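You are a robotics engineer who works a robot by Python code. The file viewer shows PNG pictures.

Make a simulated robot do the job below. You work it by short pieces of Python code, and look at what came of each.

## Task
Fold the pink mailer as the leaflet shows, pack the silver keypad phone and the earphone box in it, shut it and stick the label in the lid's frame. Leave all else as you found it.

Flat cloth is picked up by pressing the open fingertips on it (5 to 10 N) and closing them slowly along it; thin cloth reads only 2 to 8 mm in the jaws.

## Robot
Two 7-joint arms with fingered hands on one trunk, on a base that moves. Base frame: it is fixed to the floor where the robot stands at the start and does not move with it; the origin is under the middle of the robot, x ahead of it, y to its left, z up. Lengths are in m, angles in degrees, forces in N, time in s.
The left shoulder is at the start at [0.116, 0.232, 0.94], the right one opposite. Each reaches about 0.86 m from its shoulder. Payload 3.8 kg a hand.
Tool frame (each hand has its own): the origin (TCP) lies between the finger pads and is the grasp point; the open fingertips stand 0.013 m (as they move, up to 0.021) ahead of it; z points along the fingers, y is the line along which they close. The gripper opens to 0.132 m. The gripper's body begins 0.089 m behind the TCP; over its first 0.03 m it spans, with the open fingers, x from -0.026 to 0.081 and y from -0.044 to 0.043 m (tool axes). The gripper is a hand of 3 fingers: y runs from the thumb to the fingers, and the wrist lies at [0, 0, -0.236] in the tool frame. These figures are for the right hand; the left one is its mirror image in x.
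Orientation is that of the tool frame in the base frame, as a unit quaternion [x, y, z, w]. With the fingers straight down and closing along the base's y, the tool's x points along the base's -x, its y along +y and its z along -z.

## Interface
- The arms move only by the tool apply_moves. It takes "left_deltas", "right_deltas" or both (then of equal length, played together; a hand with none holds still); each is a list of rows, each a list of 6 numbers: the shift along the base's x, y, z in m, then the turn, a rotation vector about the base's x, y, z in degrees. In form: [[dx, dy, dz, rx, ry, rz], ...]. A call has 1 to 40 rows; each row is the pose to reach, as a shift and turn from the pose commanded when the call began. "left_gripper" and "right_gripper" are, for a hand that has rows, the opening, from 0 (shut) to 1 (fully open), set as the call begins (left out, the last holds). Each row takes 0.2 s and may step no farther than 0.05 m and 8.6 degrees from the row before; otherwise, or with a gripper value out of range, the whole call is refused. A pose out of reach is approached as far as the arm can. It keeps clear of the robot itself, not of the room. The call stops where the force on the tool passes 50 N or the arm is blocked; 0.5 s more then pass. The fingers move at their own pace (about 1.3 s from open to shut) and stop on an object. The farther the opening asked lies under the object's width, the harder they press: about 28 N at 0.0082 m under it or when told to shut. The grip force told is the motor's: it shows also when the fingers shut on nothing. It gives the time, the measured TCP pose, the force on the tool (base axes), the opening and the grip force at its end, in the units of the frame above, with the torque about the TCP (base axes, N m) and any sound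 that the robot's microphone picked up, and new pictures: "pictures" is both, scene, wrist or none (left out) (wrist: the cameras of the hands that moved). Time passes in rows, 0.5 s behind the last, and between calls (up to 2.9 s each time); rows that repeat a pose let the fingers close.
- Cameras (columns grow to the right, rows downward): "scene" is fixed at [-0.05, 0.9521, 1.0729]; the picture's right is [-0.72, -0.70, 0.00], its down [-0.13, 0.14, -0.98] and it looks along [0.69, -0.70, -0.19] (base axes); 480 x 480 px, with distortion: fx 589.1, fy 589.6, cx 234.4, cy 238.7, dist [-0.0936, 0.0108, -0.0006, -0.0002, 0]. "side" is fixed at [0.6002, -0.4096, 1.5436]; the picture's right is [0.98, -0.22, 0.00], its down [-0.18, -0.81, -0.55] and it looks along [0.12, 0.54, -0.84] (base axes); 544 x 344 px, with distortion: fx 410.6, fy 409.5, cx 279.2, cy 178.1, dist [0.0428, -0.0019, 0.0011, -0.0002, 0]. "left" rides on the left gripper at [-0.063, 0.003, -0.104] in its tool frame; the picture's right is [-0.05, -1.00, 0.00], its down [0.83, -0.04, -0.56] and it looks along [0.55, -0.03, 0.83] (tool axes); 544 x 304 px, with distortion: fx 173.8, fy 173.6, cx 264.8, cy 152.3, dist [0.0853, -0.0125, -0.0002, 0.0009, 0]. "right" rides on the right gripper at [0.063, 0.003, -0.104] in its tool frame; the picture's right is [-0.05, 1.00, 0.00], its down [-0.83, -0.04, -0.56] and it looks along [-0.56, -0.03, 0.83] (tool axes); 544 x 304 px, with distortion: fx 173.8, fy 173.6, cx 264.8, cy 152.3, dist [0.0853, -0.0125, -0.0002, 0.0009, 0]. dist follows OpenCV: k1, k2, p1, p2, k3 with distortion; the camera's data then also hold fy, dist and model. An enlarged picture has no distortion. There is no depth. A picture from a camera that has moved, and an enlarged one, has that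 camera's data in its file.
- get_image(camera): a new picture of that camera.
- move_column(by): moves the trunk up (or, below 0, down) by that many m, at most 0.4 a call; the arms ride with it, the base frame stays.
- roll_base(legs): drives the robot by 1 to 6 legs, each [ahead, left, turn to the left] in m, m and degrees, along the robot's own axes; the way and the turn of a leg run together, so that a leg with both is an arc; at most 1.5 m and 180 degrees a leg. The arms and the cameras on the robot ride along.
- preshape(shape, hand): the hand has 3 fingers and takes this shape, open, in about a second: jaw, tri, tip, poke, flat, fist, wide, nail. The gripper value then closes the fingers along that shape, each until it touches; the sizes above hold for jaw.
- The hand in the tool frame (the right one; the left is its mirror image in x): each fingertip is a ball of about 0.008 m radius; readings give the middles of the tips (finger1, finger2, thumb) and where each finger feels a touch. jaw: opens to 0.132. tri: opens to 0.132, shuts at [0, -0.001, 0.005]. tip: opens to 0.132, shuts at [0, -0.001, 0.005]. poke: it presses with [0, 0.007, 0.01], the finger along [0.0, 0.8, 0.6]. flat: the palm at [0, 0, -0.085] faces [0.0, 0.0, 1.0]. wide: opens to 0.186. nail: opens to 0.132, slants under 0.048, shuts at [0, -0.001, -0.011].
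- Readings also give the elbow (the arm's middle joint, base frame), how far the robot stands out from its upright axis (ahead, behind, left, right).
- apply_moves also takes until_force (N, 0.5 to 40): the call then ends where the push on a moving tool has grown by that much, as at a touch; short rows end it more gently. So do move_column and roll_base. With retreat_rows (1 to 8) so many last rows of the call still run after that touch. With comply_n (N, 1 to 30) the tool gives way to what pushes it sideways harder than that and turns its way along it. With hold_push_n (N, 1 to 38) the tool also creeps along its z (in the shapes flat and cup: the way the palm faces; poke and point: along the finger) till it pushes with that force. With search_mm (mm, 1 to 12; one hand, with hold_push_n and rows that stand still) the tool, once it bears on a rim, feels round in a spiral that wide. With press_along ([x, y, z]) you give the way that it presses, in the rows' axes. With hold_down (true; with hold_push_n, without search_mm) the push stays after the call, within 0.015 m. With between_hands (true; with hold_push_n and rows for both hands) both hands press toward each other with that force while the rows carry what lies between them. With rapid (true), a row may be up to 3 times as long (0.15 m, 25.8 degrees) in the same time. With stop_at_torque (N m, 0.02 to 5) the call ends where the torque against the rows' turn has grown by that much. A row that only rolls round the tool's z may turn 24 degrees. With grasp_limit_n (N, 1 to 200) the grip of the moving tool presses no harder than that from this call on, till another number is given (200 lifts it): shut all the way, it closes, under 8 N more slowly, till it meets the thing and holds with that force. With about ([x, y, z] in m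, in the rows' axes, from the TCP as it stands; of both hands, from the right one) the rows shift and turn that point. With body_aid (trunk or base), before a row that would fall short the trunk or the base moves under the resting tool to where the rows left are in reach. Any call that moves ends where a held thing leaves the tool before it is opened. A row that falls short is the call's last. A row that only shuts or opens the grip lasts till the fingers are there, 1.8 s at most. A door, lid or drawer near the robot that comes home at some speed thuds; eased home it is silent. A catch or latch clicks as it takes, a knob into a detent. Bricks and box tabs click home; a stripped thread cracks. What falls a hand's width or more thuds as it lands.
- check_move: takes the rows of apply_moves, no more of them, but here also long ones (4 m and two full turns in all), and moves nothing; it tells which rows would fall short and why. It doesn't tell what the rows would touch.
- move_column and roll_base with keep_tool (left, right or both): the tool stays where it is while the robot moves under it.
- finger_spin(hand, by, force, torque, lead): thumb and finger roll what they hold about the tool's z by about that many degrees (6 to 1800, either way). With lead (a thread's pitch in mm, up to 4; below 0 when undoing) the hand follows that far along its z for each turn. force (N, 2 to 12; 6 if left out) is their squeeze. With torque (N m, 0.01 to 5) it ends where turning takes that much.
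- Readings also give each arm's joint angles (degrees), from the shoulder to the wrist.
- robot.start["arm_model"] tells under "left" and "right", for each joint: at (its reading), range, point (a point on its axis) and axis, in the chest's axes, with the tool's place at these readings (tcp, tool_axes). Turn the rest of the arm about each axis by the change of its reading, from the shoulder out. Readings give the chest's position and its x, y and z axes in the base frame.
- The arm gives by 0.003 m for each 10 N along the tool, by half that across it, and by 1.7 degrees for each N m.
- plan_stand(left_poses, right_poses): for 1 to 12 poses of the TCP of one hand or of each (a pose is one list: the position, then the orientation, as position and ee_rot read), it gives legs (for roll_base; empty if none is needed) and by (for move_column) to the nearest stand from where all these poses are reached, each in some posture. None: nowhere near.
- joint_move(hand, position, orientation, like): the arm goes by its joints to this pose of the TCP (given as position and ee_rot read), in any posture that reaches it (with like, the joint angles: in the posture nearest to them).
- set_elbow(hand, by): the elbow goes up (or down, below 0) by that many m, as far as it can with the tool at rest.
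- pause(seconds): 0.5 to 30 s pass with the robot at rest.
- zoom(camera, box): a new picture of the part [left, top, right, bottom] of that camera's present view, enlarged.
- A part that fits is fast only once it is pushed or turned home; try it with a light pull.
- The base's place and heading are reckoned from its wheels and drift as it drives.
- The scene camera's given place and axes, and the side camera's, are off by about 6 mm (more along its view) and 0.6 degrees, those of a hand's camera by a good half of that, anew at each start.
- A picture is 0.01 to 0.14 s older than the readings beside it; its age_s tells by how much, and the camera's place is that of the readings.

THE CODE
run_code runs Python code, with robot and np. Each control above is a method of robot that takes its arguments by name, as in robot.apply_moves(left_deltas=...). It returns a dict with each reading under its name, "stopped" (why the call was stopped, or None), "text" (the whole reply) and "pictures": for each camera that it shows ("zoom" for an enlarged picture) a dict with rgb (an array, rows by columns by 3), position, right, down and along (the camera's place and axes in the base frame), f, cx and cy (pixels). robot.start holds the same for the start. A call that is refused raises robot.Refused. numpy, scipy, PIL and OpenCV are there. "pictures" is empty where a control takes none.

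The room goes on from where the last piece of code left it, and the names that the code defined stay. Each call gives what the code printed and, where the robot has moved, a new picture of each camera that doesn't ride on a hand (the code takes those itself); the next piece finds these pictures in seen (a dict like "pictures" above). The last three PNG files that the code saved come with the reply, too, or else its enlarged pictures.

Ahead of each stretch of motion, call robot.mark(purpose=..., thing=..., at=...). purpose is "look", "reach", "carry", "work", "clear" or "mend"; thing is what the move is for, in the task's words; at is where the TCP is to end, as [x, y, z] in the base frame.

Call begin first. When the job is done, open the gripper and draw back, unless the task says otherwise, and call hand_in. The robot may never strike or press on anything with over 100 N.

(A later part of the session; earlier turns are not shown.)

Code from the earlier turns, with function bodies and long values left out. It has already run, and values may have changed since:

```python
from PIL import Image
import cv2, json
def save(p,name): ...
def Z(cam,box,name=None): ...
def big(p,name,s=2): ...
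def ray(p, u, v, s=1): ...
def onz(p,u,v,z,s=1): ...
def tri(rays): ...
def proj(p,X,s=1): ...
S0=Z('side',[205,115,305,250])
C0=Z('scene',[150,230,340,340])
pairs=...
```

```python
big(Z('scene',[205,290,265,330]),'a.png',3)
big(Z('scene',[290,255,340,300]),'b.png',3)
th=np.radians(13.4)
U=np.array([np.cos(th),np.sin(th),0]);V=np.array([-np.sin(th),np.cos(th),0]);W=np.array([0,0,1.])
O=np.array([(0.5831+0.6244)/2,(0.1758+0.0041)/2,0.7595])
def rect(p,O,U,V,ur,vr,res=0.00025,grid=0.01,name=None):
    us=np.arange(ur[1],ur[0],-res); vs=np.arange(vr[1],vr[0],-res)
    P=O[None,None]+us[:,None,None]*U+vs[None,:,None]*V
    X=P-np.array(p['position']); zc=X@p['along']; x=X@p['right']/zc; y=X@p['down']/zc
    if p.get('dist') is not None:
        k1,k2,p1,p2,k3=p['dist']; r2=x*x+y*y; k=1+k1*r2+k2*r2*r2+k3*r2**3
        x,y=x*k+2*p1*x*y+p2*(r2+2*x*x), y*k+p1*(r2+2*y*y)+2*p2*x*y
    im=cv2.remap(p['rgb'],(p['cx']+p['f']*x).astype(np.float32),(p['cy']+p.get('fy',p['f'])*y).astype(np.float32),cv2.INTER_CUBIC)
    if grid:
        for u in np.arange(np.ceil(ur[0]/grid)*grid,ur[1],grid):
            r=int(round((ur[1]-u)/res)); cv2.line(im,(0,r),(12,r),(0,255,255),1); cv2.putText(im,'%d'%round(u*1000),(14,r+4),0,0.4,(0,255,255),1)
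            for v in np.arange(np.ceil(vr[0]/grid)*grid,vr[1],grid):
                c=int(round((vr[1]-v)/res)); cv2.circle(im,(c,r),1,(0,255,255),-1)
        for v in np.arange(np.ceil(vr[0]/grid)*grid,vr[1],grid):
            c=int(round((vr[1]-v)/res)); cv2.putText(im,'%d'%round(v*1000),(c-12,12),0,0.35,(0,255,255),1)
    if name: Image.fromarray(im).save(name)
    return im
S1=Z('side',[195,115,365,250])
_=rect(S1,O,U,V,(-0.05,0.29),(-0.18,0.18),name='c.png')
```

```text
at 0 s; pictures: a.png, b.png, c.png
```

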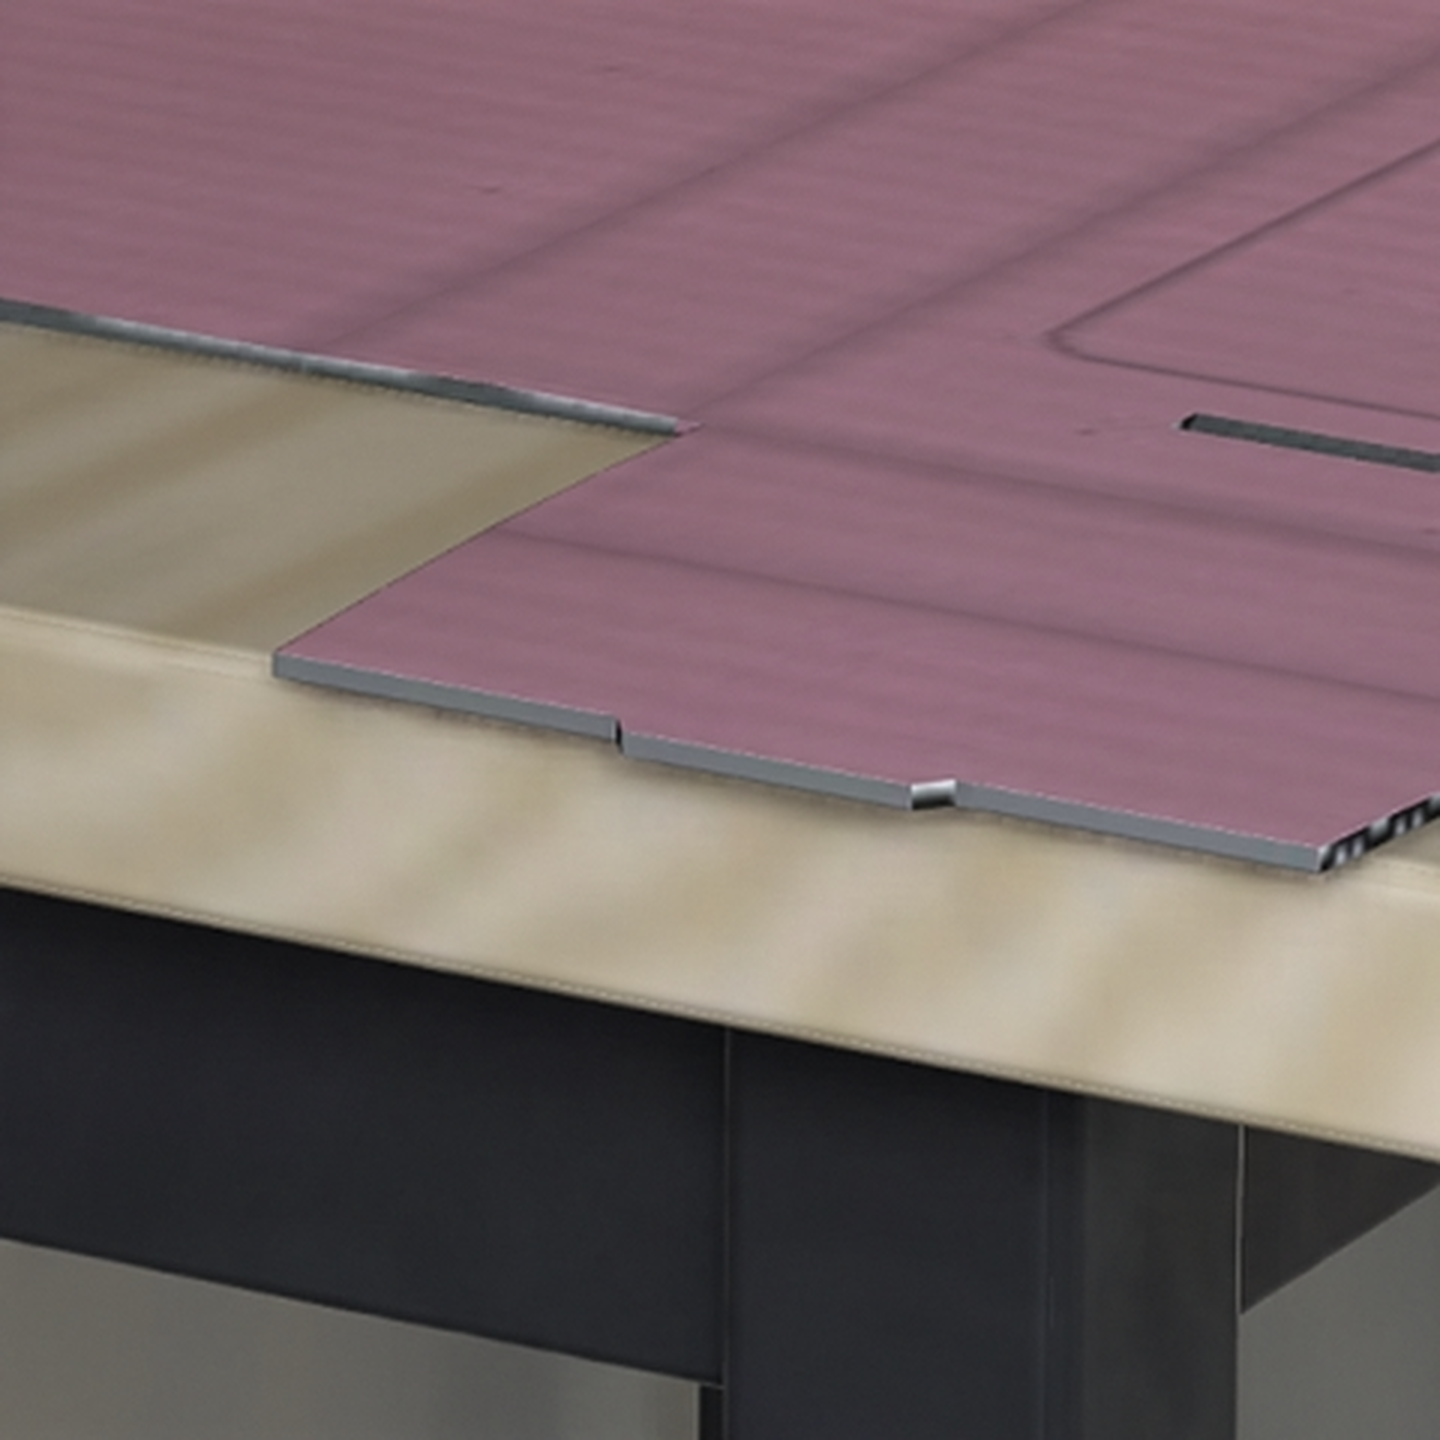

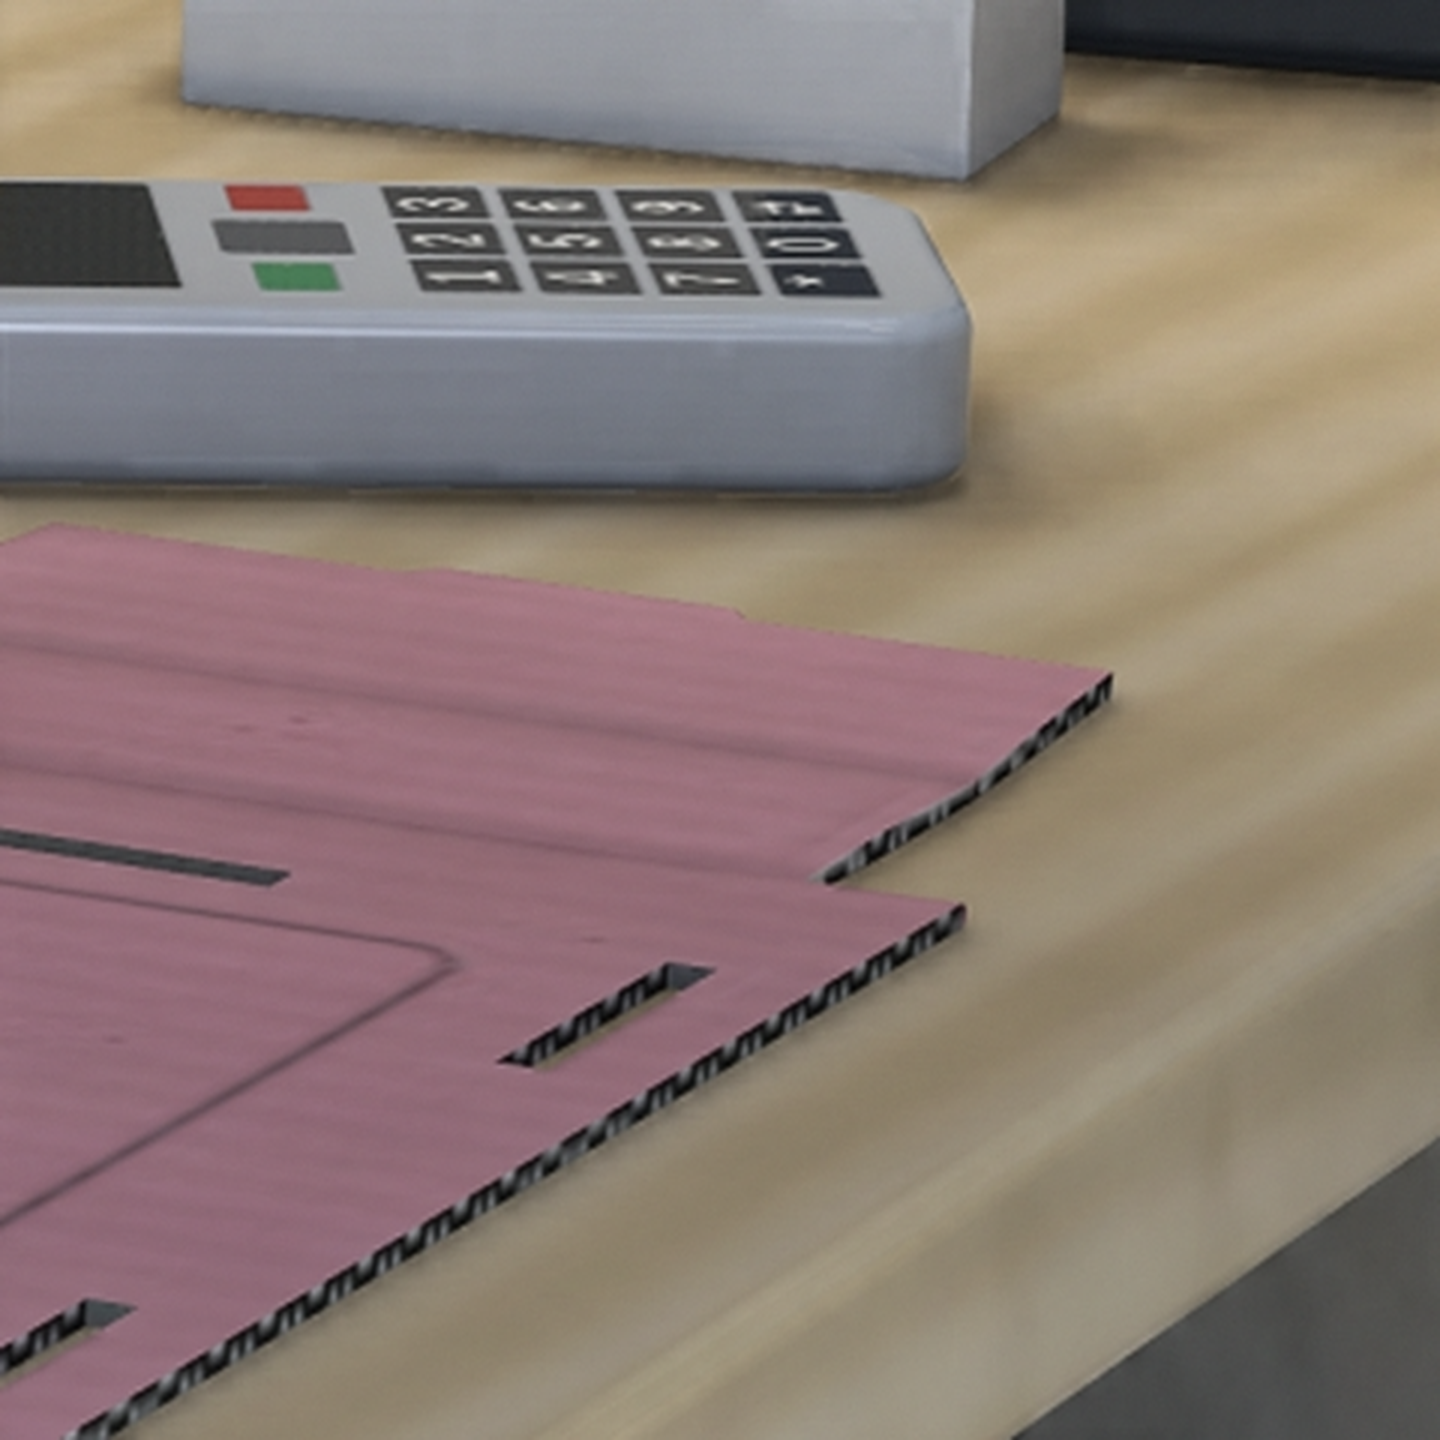

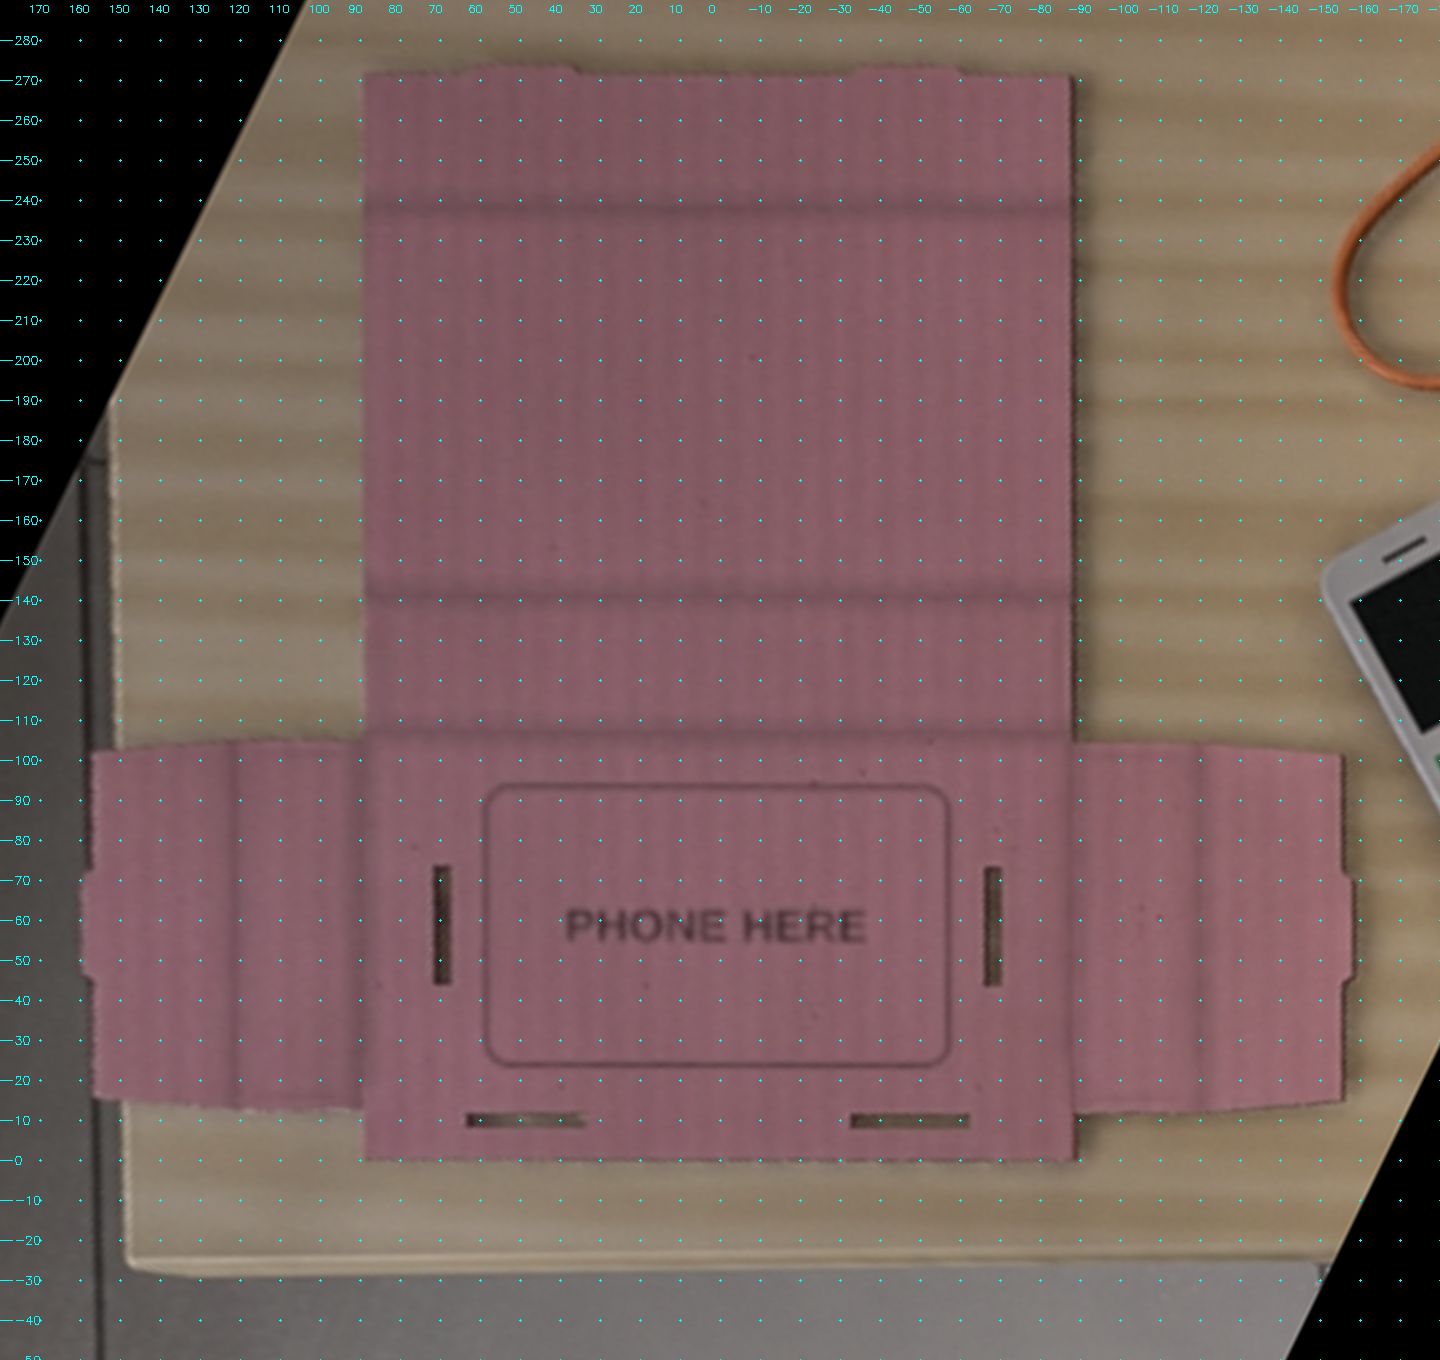

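```python
S2=Z('side',[280,200,440,344]); C2=Z('scene',[260,190,410,290])
def tb(X): X=np.array(X)-O; return np.array([X@U,X@V,X[2]])*1000
pairs={'ear_top_backL':((579,352),(231,533)),'ear_top_backR':((626,411),(252,519)),'ear_top_frontL':((440,441),(406,547)),'ear_top_frontR':((485,504),(427,533)),
'disp_backL':((606,469),(370,382)),'label_backL':((537,651),(549,377)),'green':((307,183),(255,619)),'red':((362,217),(250,602))}
for k,(a,b) in pairs.items():
    X,e=tri([ray(S2,*a,2),ray(C2,*b,2)]); print(k,X,tb(X),np.round(e,4))
C3=Z('scene',[335,205,390,240]); big(C3,'a.png',2)
_=rect(S2,O+W*0.0135,U,V,(0.0,0.2),(-0.38,-0.12),name='b.png')
big(Z('side',[90,60,210,200]),'c.png',2)
```

```text
ear_top_backL [ 0.8294 -0.1683  0.776 ] [ 159.6783 -303.5672   16.5322] [0.0009 0.0009]
ear_top_backR [ 0.8398 -0.1953  0.776 ] [ 163.5513 -332.1868   16.4771] [0.0013 0.0013]
ear_top_frontL [ 0.7636 -0.1913  0.7769] [  90.2801 -310.6751   17.4493] [0.0006 0.0006]
ear_top_frontR [ 0.7733 -0.2187  0.7768] [  93.4001 -339.5235   17.3477] [0.0007 0.0007]
disp_backL [ 0.8087 -0.229   0.8303] [ 125.4862 -357.7507   70.8285] [0.0016 0.0016]
label_backL [ 0.7632 -0.2842  0.8314] [  68.396  -400.8951   71.8652] [0.001 0.001]
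green [ 0.7421 -0.0711  0.7725] [  97.2332 -188.7507   13.0131] [0.0005 0.0005]
red [ 0.7605 -0.0914  0.7725] [ 110.4059 -212.7732   12.987 ] [0.0003 0.0003]
at 0 s; pictures: a.png, b.png, c.png
```

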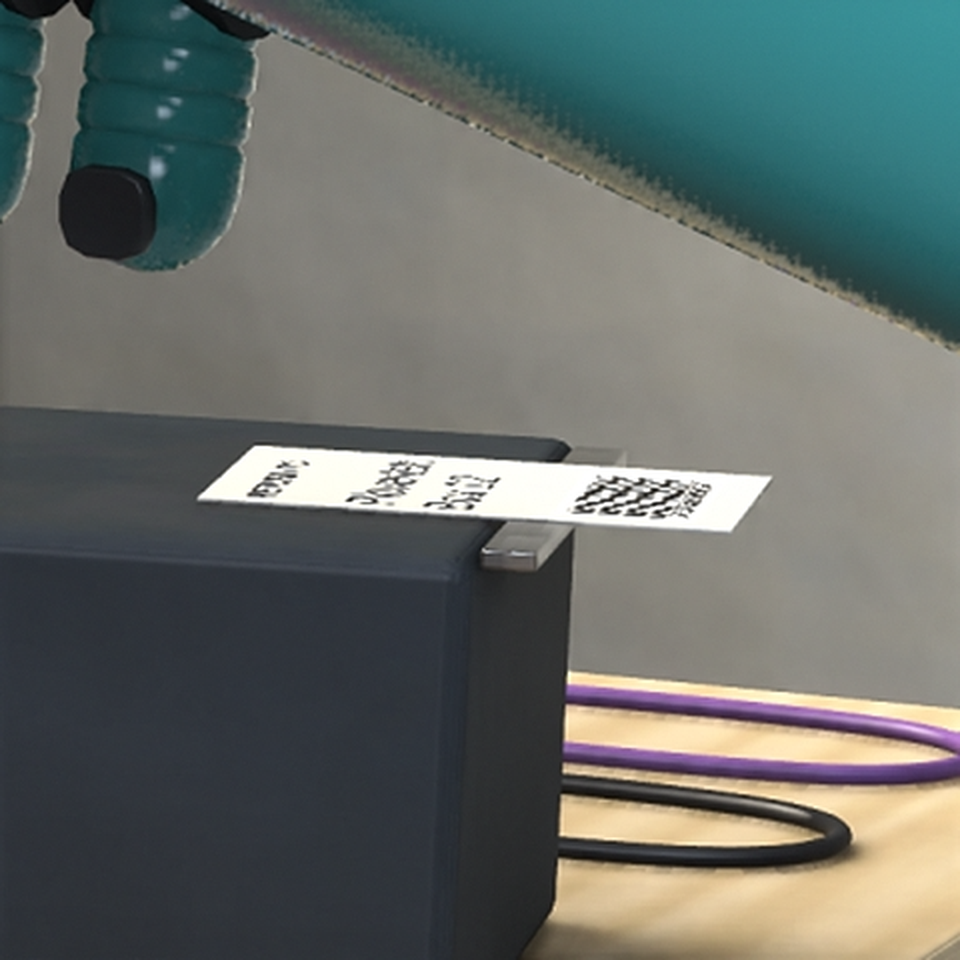

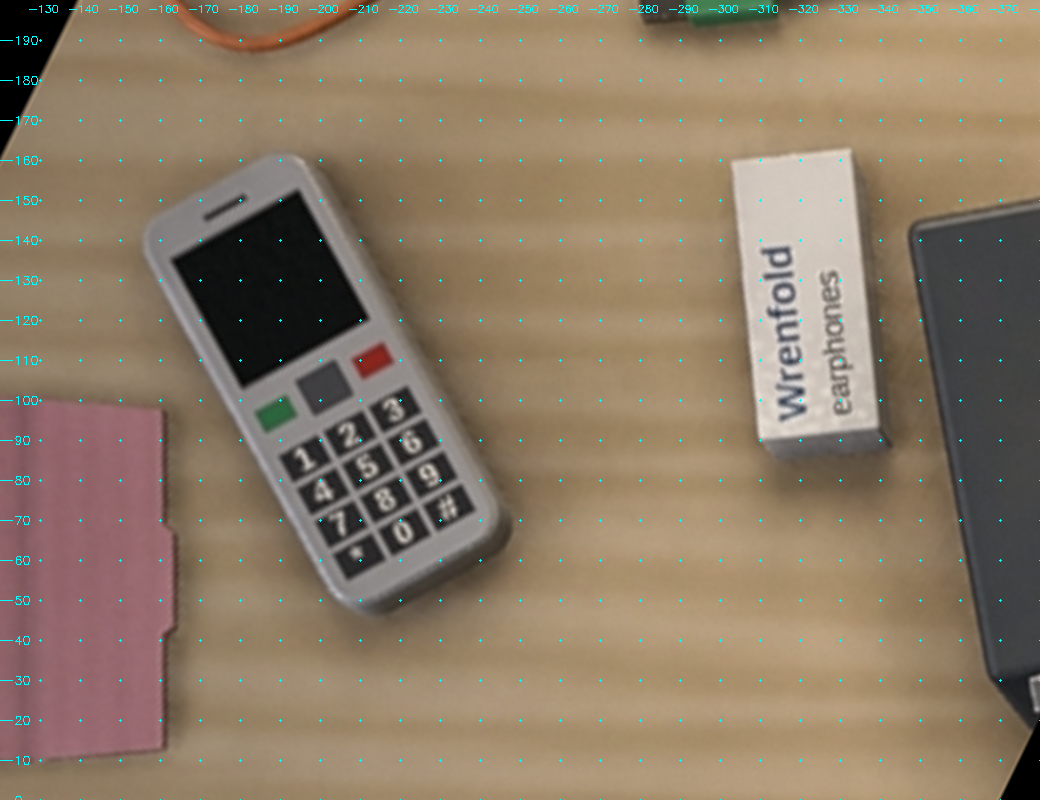

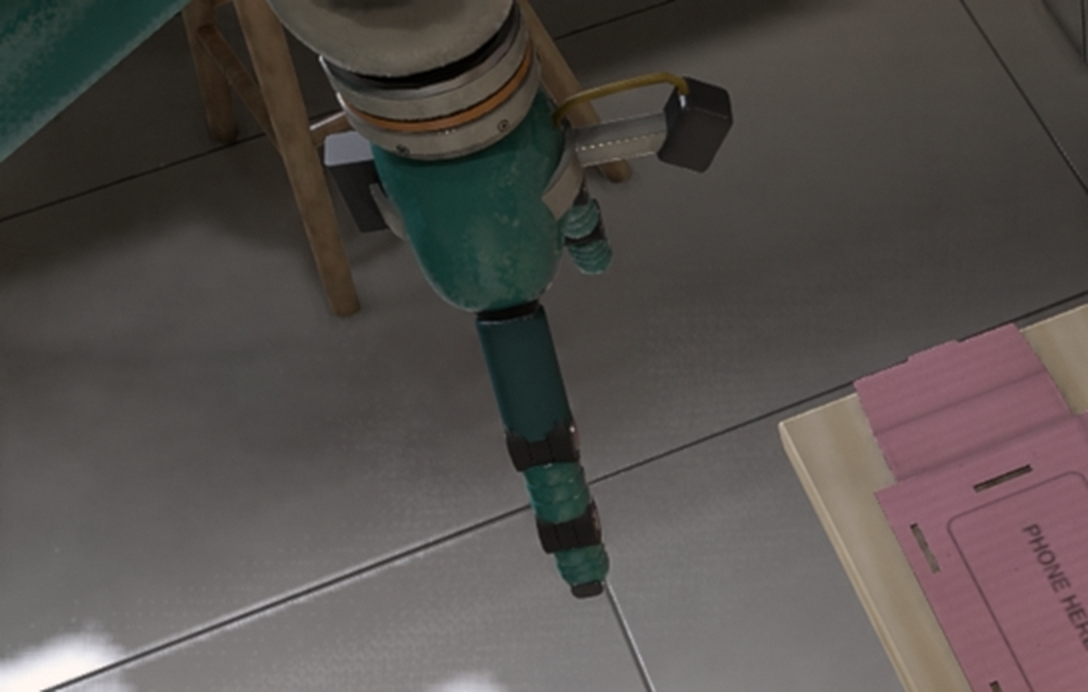

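```python
from scipy.spatial.transform import Rotation as Rot, Slerp
from scipy.optimize import least_squares
AM=robot.start['arm_model']
def fk(hand,q):
    m=AM[hand]; R=np.eye(3); t=np.zeros(3); pts=[]
    for i in range(7):
        a=np.array(m['axis'][i]);a/=np.linalg.norm(a);p=np.array(m['point'][i])
        pts.append(R@p+t)
        Ri=Rot.from_rotvec(a*np.radians(q[i]-m['at'][i])).as_matrix()
        t=R@(p-Ri@p)+t; R=R@Ri
    return R@np.array(m['tcp'])+t, R@np.array(m['tool_axes']).T, pts
st=robot.start
Cp=np.array(st['chest position']);CR=np.array(st['chest axes']).T
for h in ['left','right']:
    p,R,pts=fk(h,st[h+'_joint angles']); print(CR@p+Cp,Rot.from_matrix(CR@R).as_quat(),[CR@x+Cp for x in pts[1:6:2]])
def frame(z,y):
    z=np.array(z,float);z/=np.linalg.norm(z);y=np.array(y,float);y=y-z*(y@z);y/=np.linalg.norm(y)
    return np.column_stack([np.cross(y,z),y,z])
def T(u,v,h): return O+U*u/1000+V*v/1000+W*h/1000
def pose(p,R): return list(map(float,p))+list(map(float,Rot.from_matrix(R).as_quat()))
lp=[pose(T(-35,223,0),frame(U,-W)),pose(T(-35,173,50),frame(U,V)),pose(T(-35,155,25),frame(U,W)),pose(T(160,160,-10),frame(-V,-W)),pose(T(10,60,13),frame(-W,-V))]
rp=[pose(T(-35,-53,0),frame(U,-W)),pose(T(-35,-3,50),frame(U,-V)),pose(T(-35,15,25),frame(U,W)),pose(T(105,-200,13),frame(-W,V)),pose(T(126,-321,13),frame(-W,U)),pose(T(10,-430,72),frame(U,-W))]
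r=robot.plan_stand(left_poses=lp,right_poses=rp); print(r)
```

```text
[0.4781 0.096  0.9568] [-0.0008  1.     -0.0003 -0.0002] [array([0.1142, 0.2316, 0.9392]), array([0.3931, 0.3478, 1.0558]), array([0.4781, 0.0962, 1.1931])]
[ 0.3929 -0.1936  0.8984] [-0.0007  1.     -0.0004  0.0013] [array([ 0.1149, -0.2344,  0.9323]), array([ 0.3448, -0.4535,  0.995 ]), array([ 0.3922, -0.1934,  1.1347])]
{'stopped': None, 'text': 'legs: [[0.225, 0.15, 0.0]]\nby: 0.2', 'legs': [[0.225, 0.15, 0.0]], 'by': 0.2, 'pictures': {}}
at 0 s; pictures: scene, side
```

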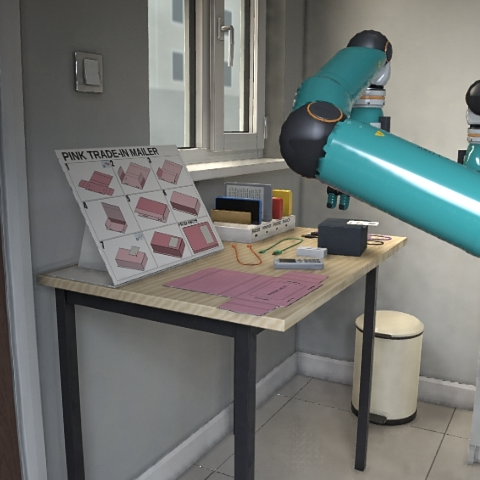

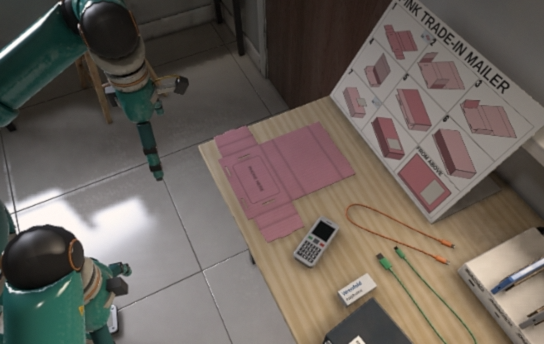

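```python
def ik(hand,p,R,q0,Cp,CR,wreg=0.002,qref=None):
    rg=np.array(AM[hand]['range']); mid=rg.mean(1); half=(rg[:,1]-rg[:,0])/2
    pc=CR.T@(p-Cp); Rc=CR.T@R
    def f(q):
        a,B,_=fk(hand,q)
        return np.r_[(a-pc)*10,Rot.from_matrix(B@Rc.T).as_rotvec()*2,wreg*((q-mid)/half)**3*5,wreg*(q-q0)/60]
    s=least_squares(f,np.clip(q0,rg[:,0]+1e-3,rg[:,1]-1e-3),bounds=(rg[:,0],rg[:,1]),max_nfev=60)
    return s.x,np.linalg.norm(s.fun[:3])*100,np.degrees(np.linalg.norm(s.fun[3:6])/2)
def rotv(a,deg): return Rot.from_rotvec(np.array(a)/np.linalg.norm(a)*np.radians(deg)).as_matrix()
def interp(poses,n=4):
    out=[]
    for (p0,R0),(p1,R1) in zip(poses[:-1],poses[1:]):
        rv=Rot.from_matrix(R1@R0.T).as_rotvec()
        for t in np.linspace(0,1,n+1)[1:]: out.append((p0+(p1-p0)*t,Rot.from_rotvec(rv*t).as_matrix()@R0))
    return out
def wing(s,th_,ph,d=19,du=-62,dv=85,u=18):
    v=88+33*np.cos(np.radians(th_))+d*np.cos(np.radians(th_+ph)); h=33*np.sin(np.radians(th_))+d*np.sin(np.radians(th_+ph))
    return T(u+du,s*v+dv,h), rotv(U,s*(th_+ph))@frame(U,-W)
def stand(uu,vv,yaw,by):
    pitch=36.7*(1-by/0.257); Rz=rotv(W,13.4+yaw); b=T(uu,vv,0); b[2]=0
    return b+Rz@np.array([0.067*(1-by/0.257),0,0.931+by]), Rz@rotv([0,1,0],pitch)
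def track(hand,path,Cp,CR):
    q=np.array(st[hand+'_joint angles']); out=[]
    for p,R in path:
        q,e,a=ik(hand,p,R,q,Cp,CR); out.append((q,e,a,CR@fk(hand,q)[2][3]+Cp))
    return out
R0=Rot.from_quat([0,1,0,0]).as_matrix()
pathR=[(T(-150,-100,150),rotv(W,13)@R0),wing(-1,0,0),wing(-1,90,0),wing(-1,90,60),wing(-1,90,120),(T(0,15,30),frame(-W,V)),(T(105,-200,13),frame(-W,rotv(W,28)@V)),(T(126,-321,13),frame(-W,U)),(T(10,-430,72),frame(U,-W))]
pathL=[(T(78,15,13),frame(-W,V)),(T(16,100,13),frame(-W,V)),wing(1,0,0),wing(1,90,0),wing(1,90,60),wing(1,90,120),(T(0,155,30),frame(-W,-V)),(T(150,165,-10),frame(-V+0.3*U,-W))]
for cfg in [(-400,60,0,0.2),(-350,60,0,0.2)]:
    c=stand(*cfg); print(cfg)
    for h,pa in (('right',pathR),('left',pathL)):
        o=track(h,[pa[0]]+interp(pa,3),*c)
        for q,e,a,el in o[::3]: print(h,np.round(q),round(e,1),round(a,1),np.round(tb(el)))
```

```text
(-400, 60, 0, 0.2)
right [  59.   49.  -40.  144.   92. -115.   12.] 15.4 5.2 [-103. -362.  264.]
right [ 101.  -20. -147.  117.   53. -115.   14.] 30.3 14.6 [-102.   28.  313.]
right [ 109.  -23. -146.  119.   51. -115.  -75.] 16.7 7.8 [-116.   51.  343.]
right [ 107.  -23. -145.  116.   50. -115. -139.] 17.1 7.9 [-116.   49.  337.]
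right [ 108.  -23. -147.  124.   51. -115. -172.] 42.7 22.2 [-116.   50.  342.]
right [ 112.   33. -117.  111.  -90.   47. -172.] 4.4 3.0 [ -29. -204.  468.]
right [ 113.   50. -147.  113. -141.   23. -172.] 30.2 21.3 [ -61. -304.  487.]
right [  74.   69.  -84.   82.  -87.   67. -152.] 0.0 0.0 [-131. -422.  365.]
right [-20.  22.  25. 108. -57.  21. -92.] 0.0 0.0 [-498. -309.  101.]
left [ 94.  20. -93.  76. -89.  69. -15.] 0.0 0.0 [-21. 277. 354.]
left [ 91.  37. -95. 103. -97.  68.  -3.] 0.0 0.0 [-28. 372. 366.]
left [ -22.   20.  -37.  113. -108.  -37.  -69.] 0.0 0.0 [-511.  391.   92.]
left [ -34.   -3.  -31.  121. -129.  -16. -158.] 0.0 0.0 [-561.  258.  111.]
left [ -33.   -1.  -26.  117. -164.  -14. -172.] 14.6 10.3 [-556.  271.  106.]
left [ -12.   42.  -23.  134. -164.   24. -172.] 62.1 43.5 [-439.  508.  129.]
left [ 120.   35. -131.  117.  -90.   34. -172.] 5.1 3.5 [-42. 324. 509.]
left [ 111.   -2. -147.  112. -164.   95. -172.] 124.1 66.2 [-51. 155. 394.]
(-350, 60, 0, 0.2)
right [  63.   44.  -45.  144.   98. -115.   20.] 35.1 11.6 [ -37. -338.  264.]
right [ 100.  -23. -147.  121.   56. -115.   19.] 28.1 17.2 [-65.  39. 305.]
right [ 111.  -23. -139.  125.   56. -115.  -74.] 30.0 14.1 [-69.  56. 353.]
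right [ 109.  -23. -138.  122.   54. -115. -138.] 30.4 14.2 [-69.  55. 347.]
right [ 107.  -23. -145.  128.   51. -115. -172.] 51.2 23.9 [-66.  50. 337.]
right [ 117.   30. -123.  118.  -89.   40. -167.] 0.0 0.0 [  15. -180.  493.]
right [ 115.   51. -147.  121. -138.   29. -172.] 29.4 18.0 [ -14. -305.  494.]
right [  72.   77.  -85.   95.  -90.   64. -146.] 0.0 0.0 [-113. -447.  379.]
right [-27.  18.  28. 111. -52.  26. -97.] 0.0 0.0 [-486. -288.  113.]
left [ 94.  22. -94.  89. -93.  68.  -4.] 0.0 0.0 [ 30. 289. 360.]
left [  91.   37.  -96.  113. -101.   68.    7.] 0.0 0.0 [ 21. 375. 367.]
left [ -25.   26.  -44.  115. -111.  -46.  -67.] 0.0 0.0 [-480.  417.  112.]
left [ -38.    6.  -38.  123. -127.  -27. -159.] 0.0 0.0 [-538.  304.  129.]
left [ -40.    2.  -30.  119. -164.  -20. -172.] 16.0 10.5 [-543.  283.  134.]
left [ -21.   43.  -22.  138. -164.   21. -172.] 69.5 45.6 [-434.  513.  151.]
left [  97.   47. -104.  123. -101.   62. -172.] 0.0 0.0 [  7. 416. 412.]
left [ 114.   -6. -147.  121. -164.  100. -172.] 134.1 60.9 [-14. 131. 402.]
at 0 s; pictures: none, as the robot has not moved
```

```python
def track(hand,path,Cp,CR,q):
    q=np.array(q,float); out=[]
    for p,R in path:
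        q,e,a=ik(hand,p,R,q,Cp,CR); out.append((q,e,a,CR@fk(hand,q)[2][3]+Cp))
    return out
def show(h,pa,c,q,n=3):
    o=track(h,[pa[0]]+interp(pa,n),*c,q)
    for q,e,a,el in o[::n]: print(h,np.round(q),round(e,1),round(a,1),np.round(tb(el)))
    return o
for cfg in [(-490,40,0,0.12)]:
    c=stand(*cfg); print(cfg, 'shoulder',tb(c[1]@np.array(AM['left']['point'][1])+c[0]))
    show('right',[wing(-1,0,0),wing(-1,90,0),wing(-1,90,60),wing(-1,90,120)],c,[0,20,-30,110,100,-30,80])
    show('left',[wing(1,0,0),wing(1,90,0),wing(1,90,60),wing(1,90,120)],c,[0,20,-30,110,100,-30,80])
    show('right',[(T(0,15,30),frame(-W,V)),(T(105,-200,13),frame(-W,rotv(W,28)@V)),(T(126,-321,13),frame(-W,U))],c,[90,40,-90,100,90,-90,0])
    show('right',[(T(10,-430,72),frame(U,-W)),(T(20,-40,40),frame(U,-W))],c,[0,20,-30,110,100,-30,80])
    show('left',[(T(78,15,13),frame(-W,V)),(T(16,100,13),frame(-W,V))],c,[90,40,-90,100,-90,90,0])
    for y in (-W,W,U,-U):
        show('left',[(T(150,165,-10),frame(-V+0.5*U,y))]*2,c,[50,40,-50,60,90,-90,0],1)
```

```text
(-490, 40, 0, 0.12) shoulder [-411.7916  272.2     313.1192]
right [  4.  13. -40. 121. 101.  44.  74.] 0.0 0.0 [-499. -258.  -28.]
right [ 15.  11. -50. 125. 107.  59. -27.] 0.0 0.0 [-440. -239.  -38.]
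right [ 16.  10. -52. 121. 105.  61. -85.] 0.0 0.0 [-431. -232.  -39.]
right [  21.   15.  -57.  118.  106.   67. -138.] 0.0 0.0 [-404. -253.  -35.]
left [ -3.  21. -27. 127. 107.  34.  77.] 0.0 0.0 [-533.  385.   -7.]
left [  6.  22. -39. 134. 115.  51. -26.] 0.0 0.0 [-478.  385.  -20.]
left [  8.  21. -42. 131. 112.  52. -84.] 0.0 0.0 [-472.  376.  -23.]
left [  15.   29.  -50.  128.  110.   63. -134.] 0.0 0.0 [-426.  415.  -12.]
right [109.  41. -86.  96.  94. -78. -13.] 0.0 0.0 [ -93. -263.  326.]
right [ 99.  59. -83.  79.  95. -78. -77.] 0.0 0.0 [-135. -369.  307.]
right [ 94.  65. -79.  66.  96. -80.  21.] 0.0 0.0 [-158. -400.  300.]
right [-11.  54.  12. 116. 120.  13. 114.] 0.0 0.0 [-520. -466.  116.]
right [ 20.  16. -41. 120. 117.  54.  65.] 0.0 0.0 [-401. -264.  -33.]
left [111.  26. -90.  65. -80.  77. -28.] 0.0 0.0 [-85. 257. 312.]
left [109.  45. -91.  95. -85.  73. -18.] 0.0 0.0 [-99. 364. 332.]
left [ 44.  20.   6.  63. 106. -65.  90.] 0.0 0.0 [-253.  362.   20.]
left [ 45.  19.   9.  63. 104. -66.  90.] 0.0 0.0 [-253.  355.   18.]
left [ 44.  22.   3.  63. 110. -63. -91.] 0.0 0.0 [-253.  370.   23.]
left [ 45.  18.   9.  63. 103. -67. -90.] 0.0 0.0 [-252.  353.   18.]
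left [ 44.  23.   2.  63. 111. -62.  -1.] 0.0 0.0 [-253.  373.   24.]
left [ 45.  19.   9.  63. 104. -66.   0.] 0.0 0.0 [-253.  355.   18.]
left [ 61.  51. -63.  64.  13.  45. -40.] 0.0 0.0 [-201.  468.  134.]
left [ 58.  50. -58.  64.   6.  44. -37.] 0.0 0.0 [-208.  466.  124.]
at 0 s; pictures: none, as the robot has not moved
```

```python
pr=robot.get_image(camera='right')['pictures']['right']; pl=robot.get_image(camera='left')['pictures']['left']
print('cabinet corner',onz(pr,305,188,0,2),'chair legs',onz(pl,205,228,0,2),onz(pl,95,118,0,2))
b=T(-490,40,0); x0,y0,h0=st['robot x, y, heading']; dth=13.4-h0
d=rotv(W,-(h0+dth/2))@np.array([b[0]-x0,b[1]-y0,0]); d*=np.radians(dth/2)/np.sin(np.radians(dth/2))
print(b,d,dth)
robot.mark(purpose='reach',thing='pink mailer',at=[float(x) for x in T(78,15,13)])
r=robot.move_column(by=0.12,keep_tool='both'); print(r['text'])
r=robot.roll_base(legs=[[float(d[0]),float(d[1]),float(dth)]]); print(r['text']); last=r
```

```text
cabinet corner [ 0.5856 -0.8223  0.    ] chair legs [0.0682 1.0644 0.    ] [0.3466 1.1865 0.    ]
[0.1178 0.0153 0.7595] [0.118  0.0048 0.    ] 13.5
t: 2.5
left_position: [0.4794, 0.0972, 0.9567]
left_ee_rot: [0.0, 1.0, -0.001, 0.0]
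left_wrist_force: [0.2, 0.8, -0.4]
left_torque: [-0.03, -0.02, -0.04]
left_grip_width: 0.1321
left_grasp_force: 0.0
left_shape: jaw
left_fingertips: [[-0.0122, 0.074, 0.0048], [0.0123, 0.0737, 0.0053], [0.0003, -0.0749, 0.0038]]
left_joint angles: [122.9, 57.8, -64.4, 103.1, -75.1, 102.3, -14.4]
left_elbow: [0.3814, 0.3698, 1.1205]
right_position: [0.3947, -0.1928, 0.898]
right_ee_rot: [0.0, 1.0, 0.0, 0.0]
right_wrist_force: [-0.3, -0.3, 0.6]
right_torque: [-0.02, -0.03, -0.01]
right_grip_width: 0.1318
right_grasp_force: 0.0
right_shape: jaw
right_fingertips: [[0.0122, 0.0736, 0.005], [-0.0123, 0.0741, 0.0044], [0.0004, -0.0749, 0.0045]]
right_joint angles: [99.6, 75.7, -46.5, 129.9, 103.3, -102.3, -10.4]
right_elbow: [0.3161, -0.4736, 1.0673]
trunk travel left (down, up): [-0.345, 0.137]
robot x, y, heading: [0.0014, -0.0031, -0.1]
stands out: [0.567, 0.28, 0.434, 0.542]
chest position: [0.0477, -0.0, 1.0429]
chest axes: [[0.87, 0.0, -0.4931], [0.0, 1.0, 0.0], [0.4931, 0.0, 0.87]]
t: 4.0
left_position: [0.561, 0.2279, 0.956]
left_ee_rot: [-0.12, 0.993, 0.001, -0.001]
left_wrist_force: [-0.8, -0.7, -0.1]
left_torque: [0.02, 0.03, -0.02]
left_grip_width: 0.1321
left_grasp_force: 0.0
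left_shape: jaw
left_fingertips: [[-0.0122, 0.074, 0.0048], [0.0123, 0.0737, 0.0053], [0.0003, -0.0749, 0.0038]]
left_joint angles: [123.0, 57.8, -64.4, 103.1, -75.1, 102.3, -14.4]
left_elbow: [0.3984, 0.4711, 1.1236]
right_position: [0.5465, -0.0743, 0.8974]
right_ee_rot: [-0.121, 0.993, 0.0, 0.001]
right_wrist_force: [0.1, -0.7, -0.3]
right_torque: [0.02, 0.03, -0.01]
right_grip_width: 0.1318
right_grasp_force: 0.0
right_shape: jaw
right_fingertips: [[0.0122, 0.0736, 0.005], [-0.0123, 0.0741, 0.0044], [0.0004, -0.0749, 0.0045]]
right_joint angles: [99.7, 75.7, -46.5, 129.9, 103.3, -102.3, -10.4]
right_elbow: [0.5344, -0.3651, 1.0637]
trunk travel left (down, up): [-0.344, 0.137]
robot x, y, heading: [0.1136, 0.0188, 13.7]
stands out: [0.568, 0.28, 0.434, 0.541]
chest position: [0.1636, 0.0314, 1.0427]
chest axes: [[0.8449, 0.2066, -0.4935], [-0.2376, 0.9714, -0.0001], [0.4793, 0.1173, 0.8697]]
at 4 s; pictures: scene, side
```

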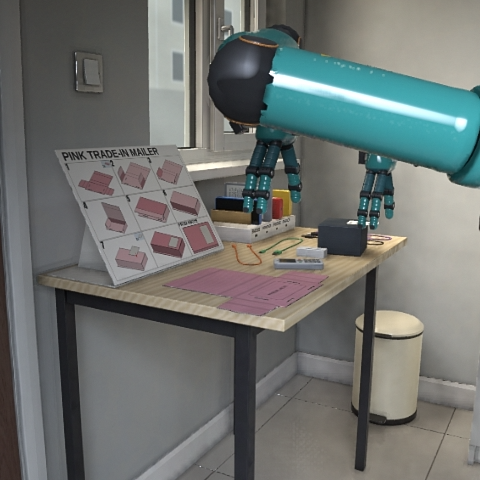

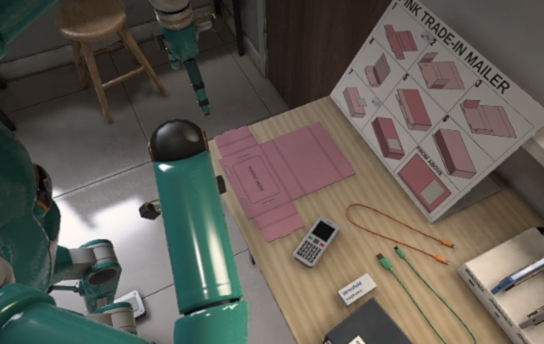

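```python
def cur(h,r=None):
    r=r or last
    return np.array(r[h+'_position']),Rot.from_quat(r[h+'_ee_rot']).as_matrix()
def tips(h,r=None):
    r=r or last; p,R=cur(h,r); return [p+R@np.array(t) for t in r[h+'_fingertips']]
def overlay(p,pts,name,s=2,rad=0.008):
    im=np.array(Image.fromarray(p['rgb']).resize((p['rgb'].shape[1]*s,p['rgb'].shape[0]*s),Image.LANCZOS))
    for X in pts:
        u,v=proj(p,X,s); dist=(np.array(X)-p['position'])@p['along']
        cv2.circle(im,(int(round(u)),int(round(v))),max(1,int(rad*p['f']*s/dist)),(255,255,0),1); cv2.circle(im,(int(round(u)),int(round(v))),2,(255,0,0),-1)
    Image.fromarray(im).save(name); return im
A=Z('scene',[225,120,325,230]); _=overlay(A,tips('left'),'a.png')
B=Z('side',[160,20,260,130]); _=overlay(B,tips('left'),'b.png')
C=Z('scene',[335,140,425,240]); _=overlay(C,tips('right'),'c.png')
```

```text
at 4 s; pictures: a.png, b.png, c.png
```

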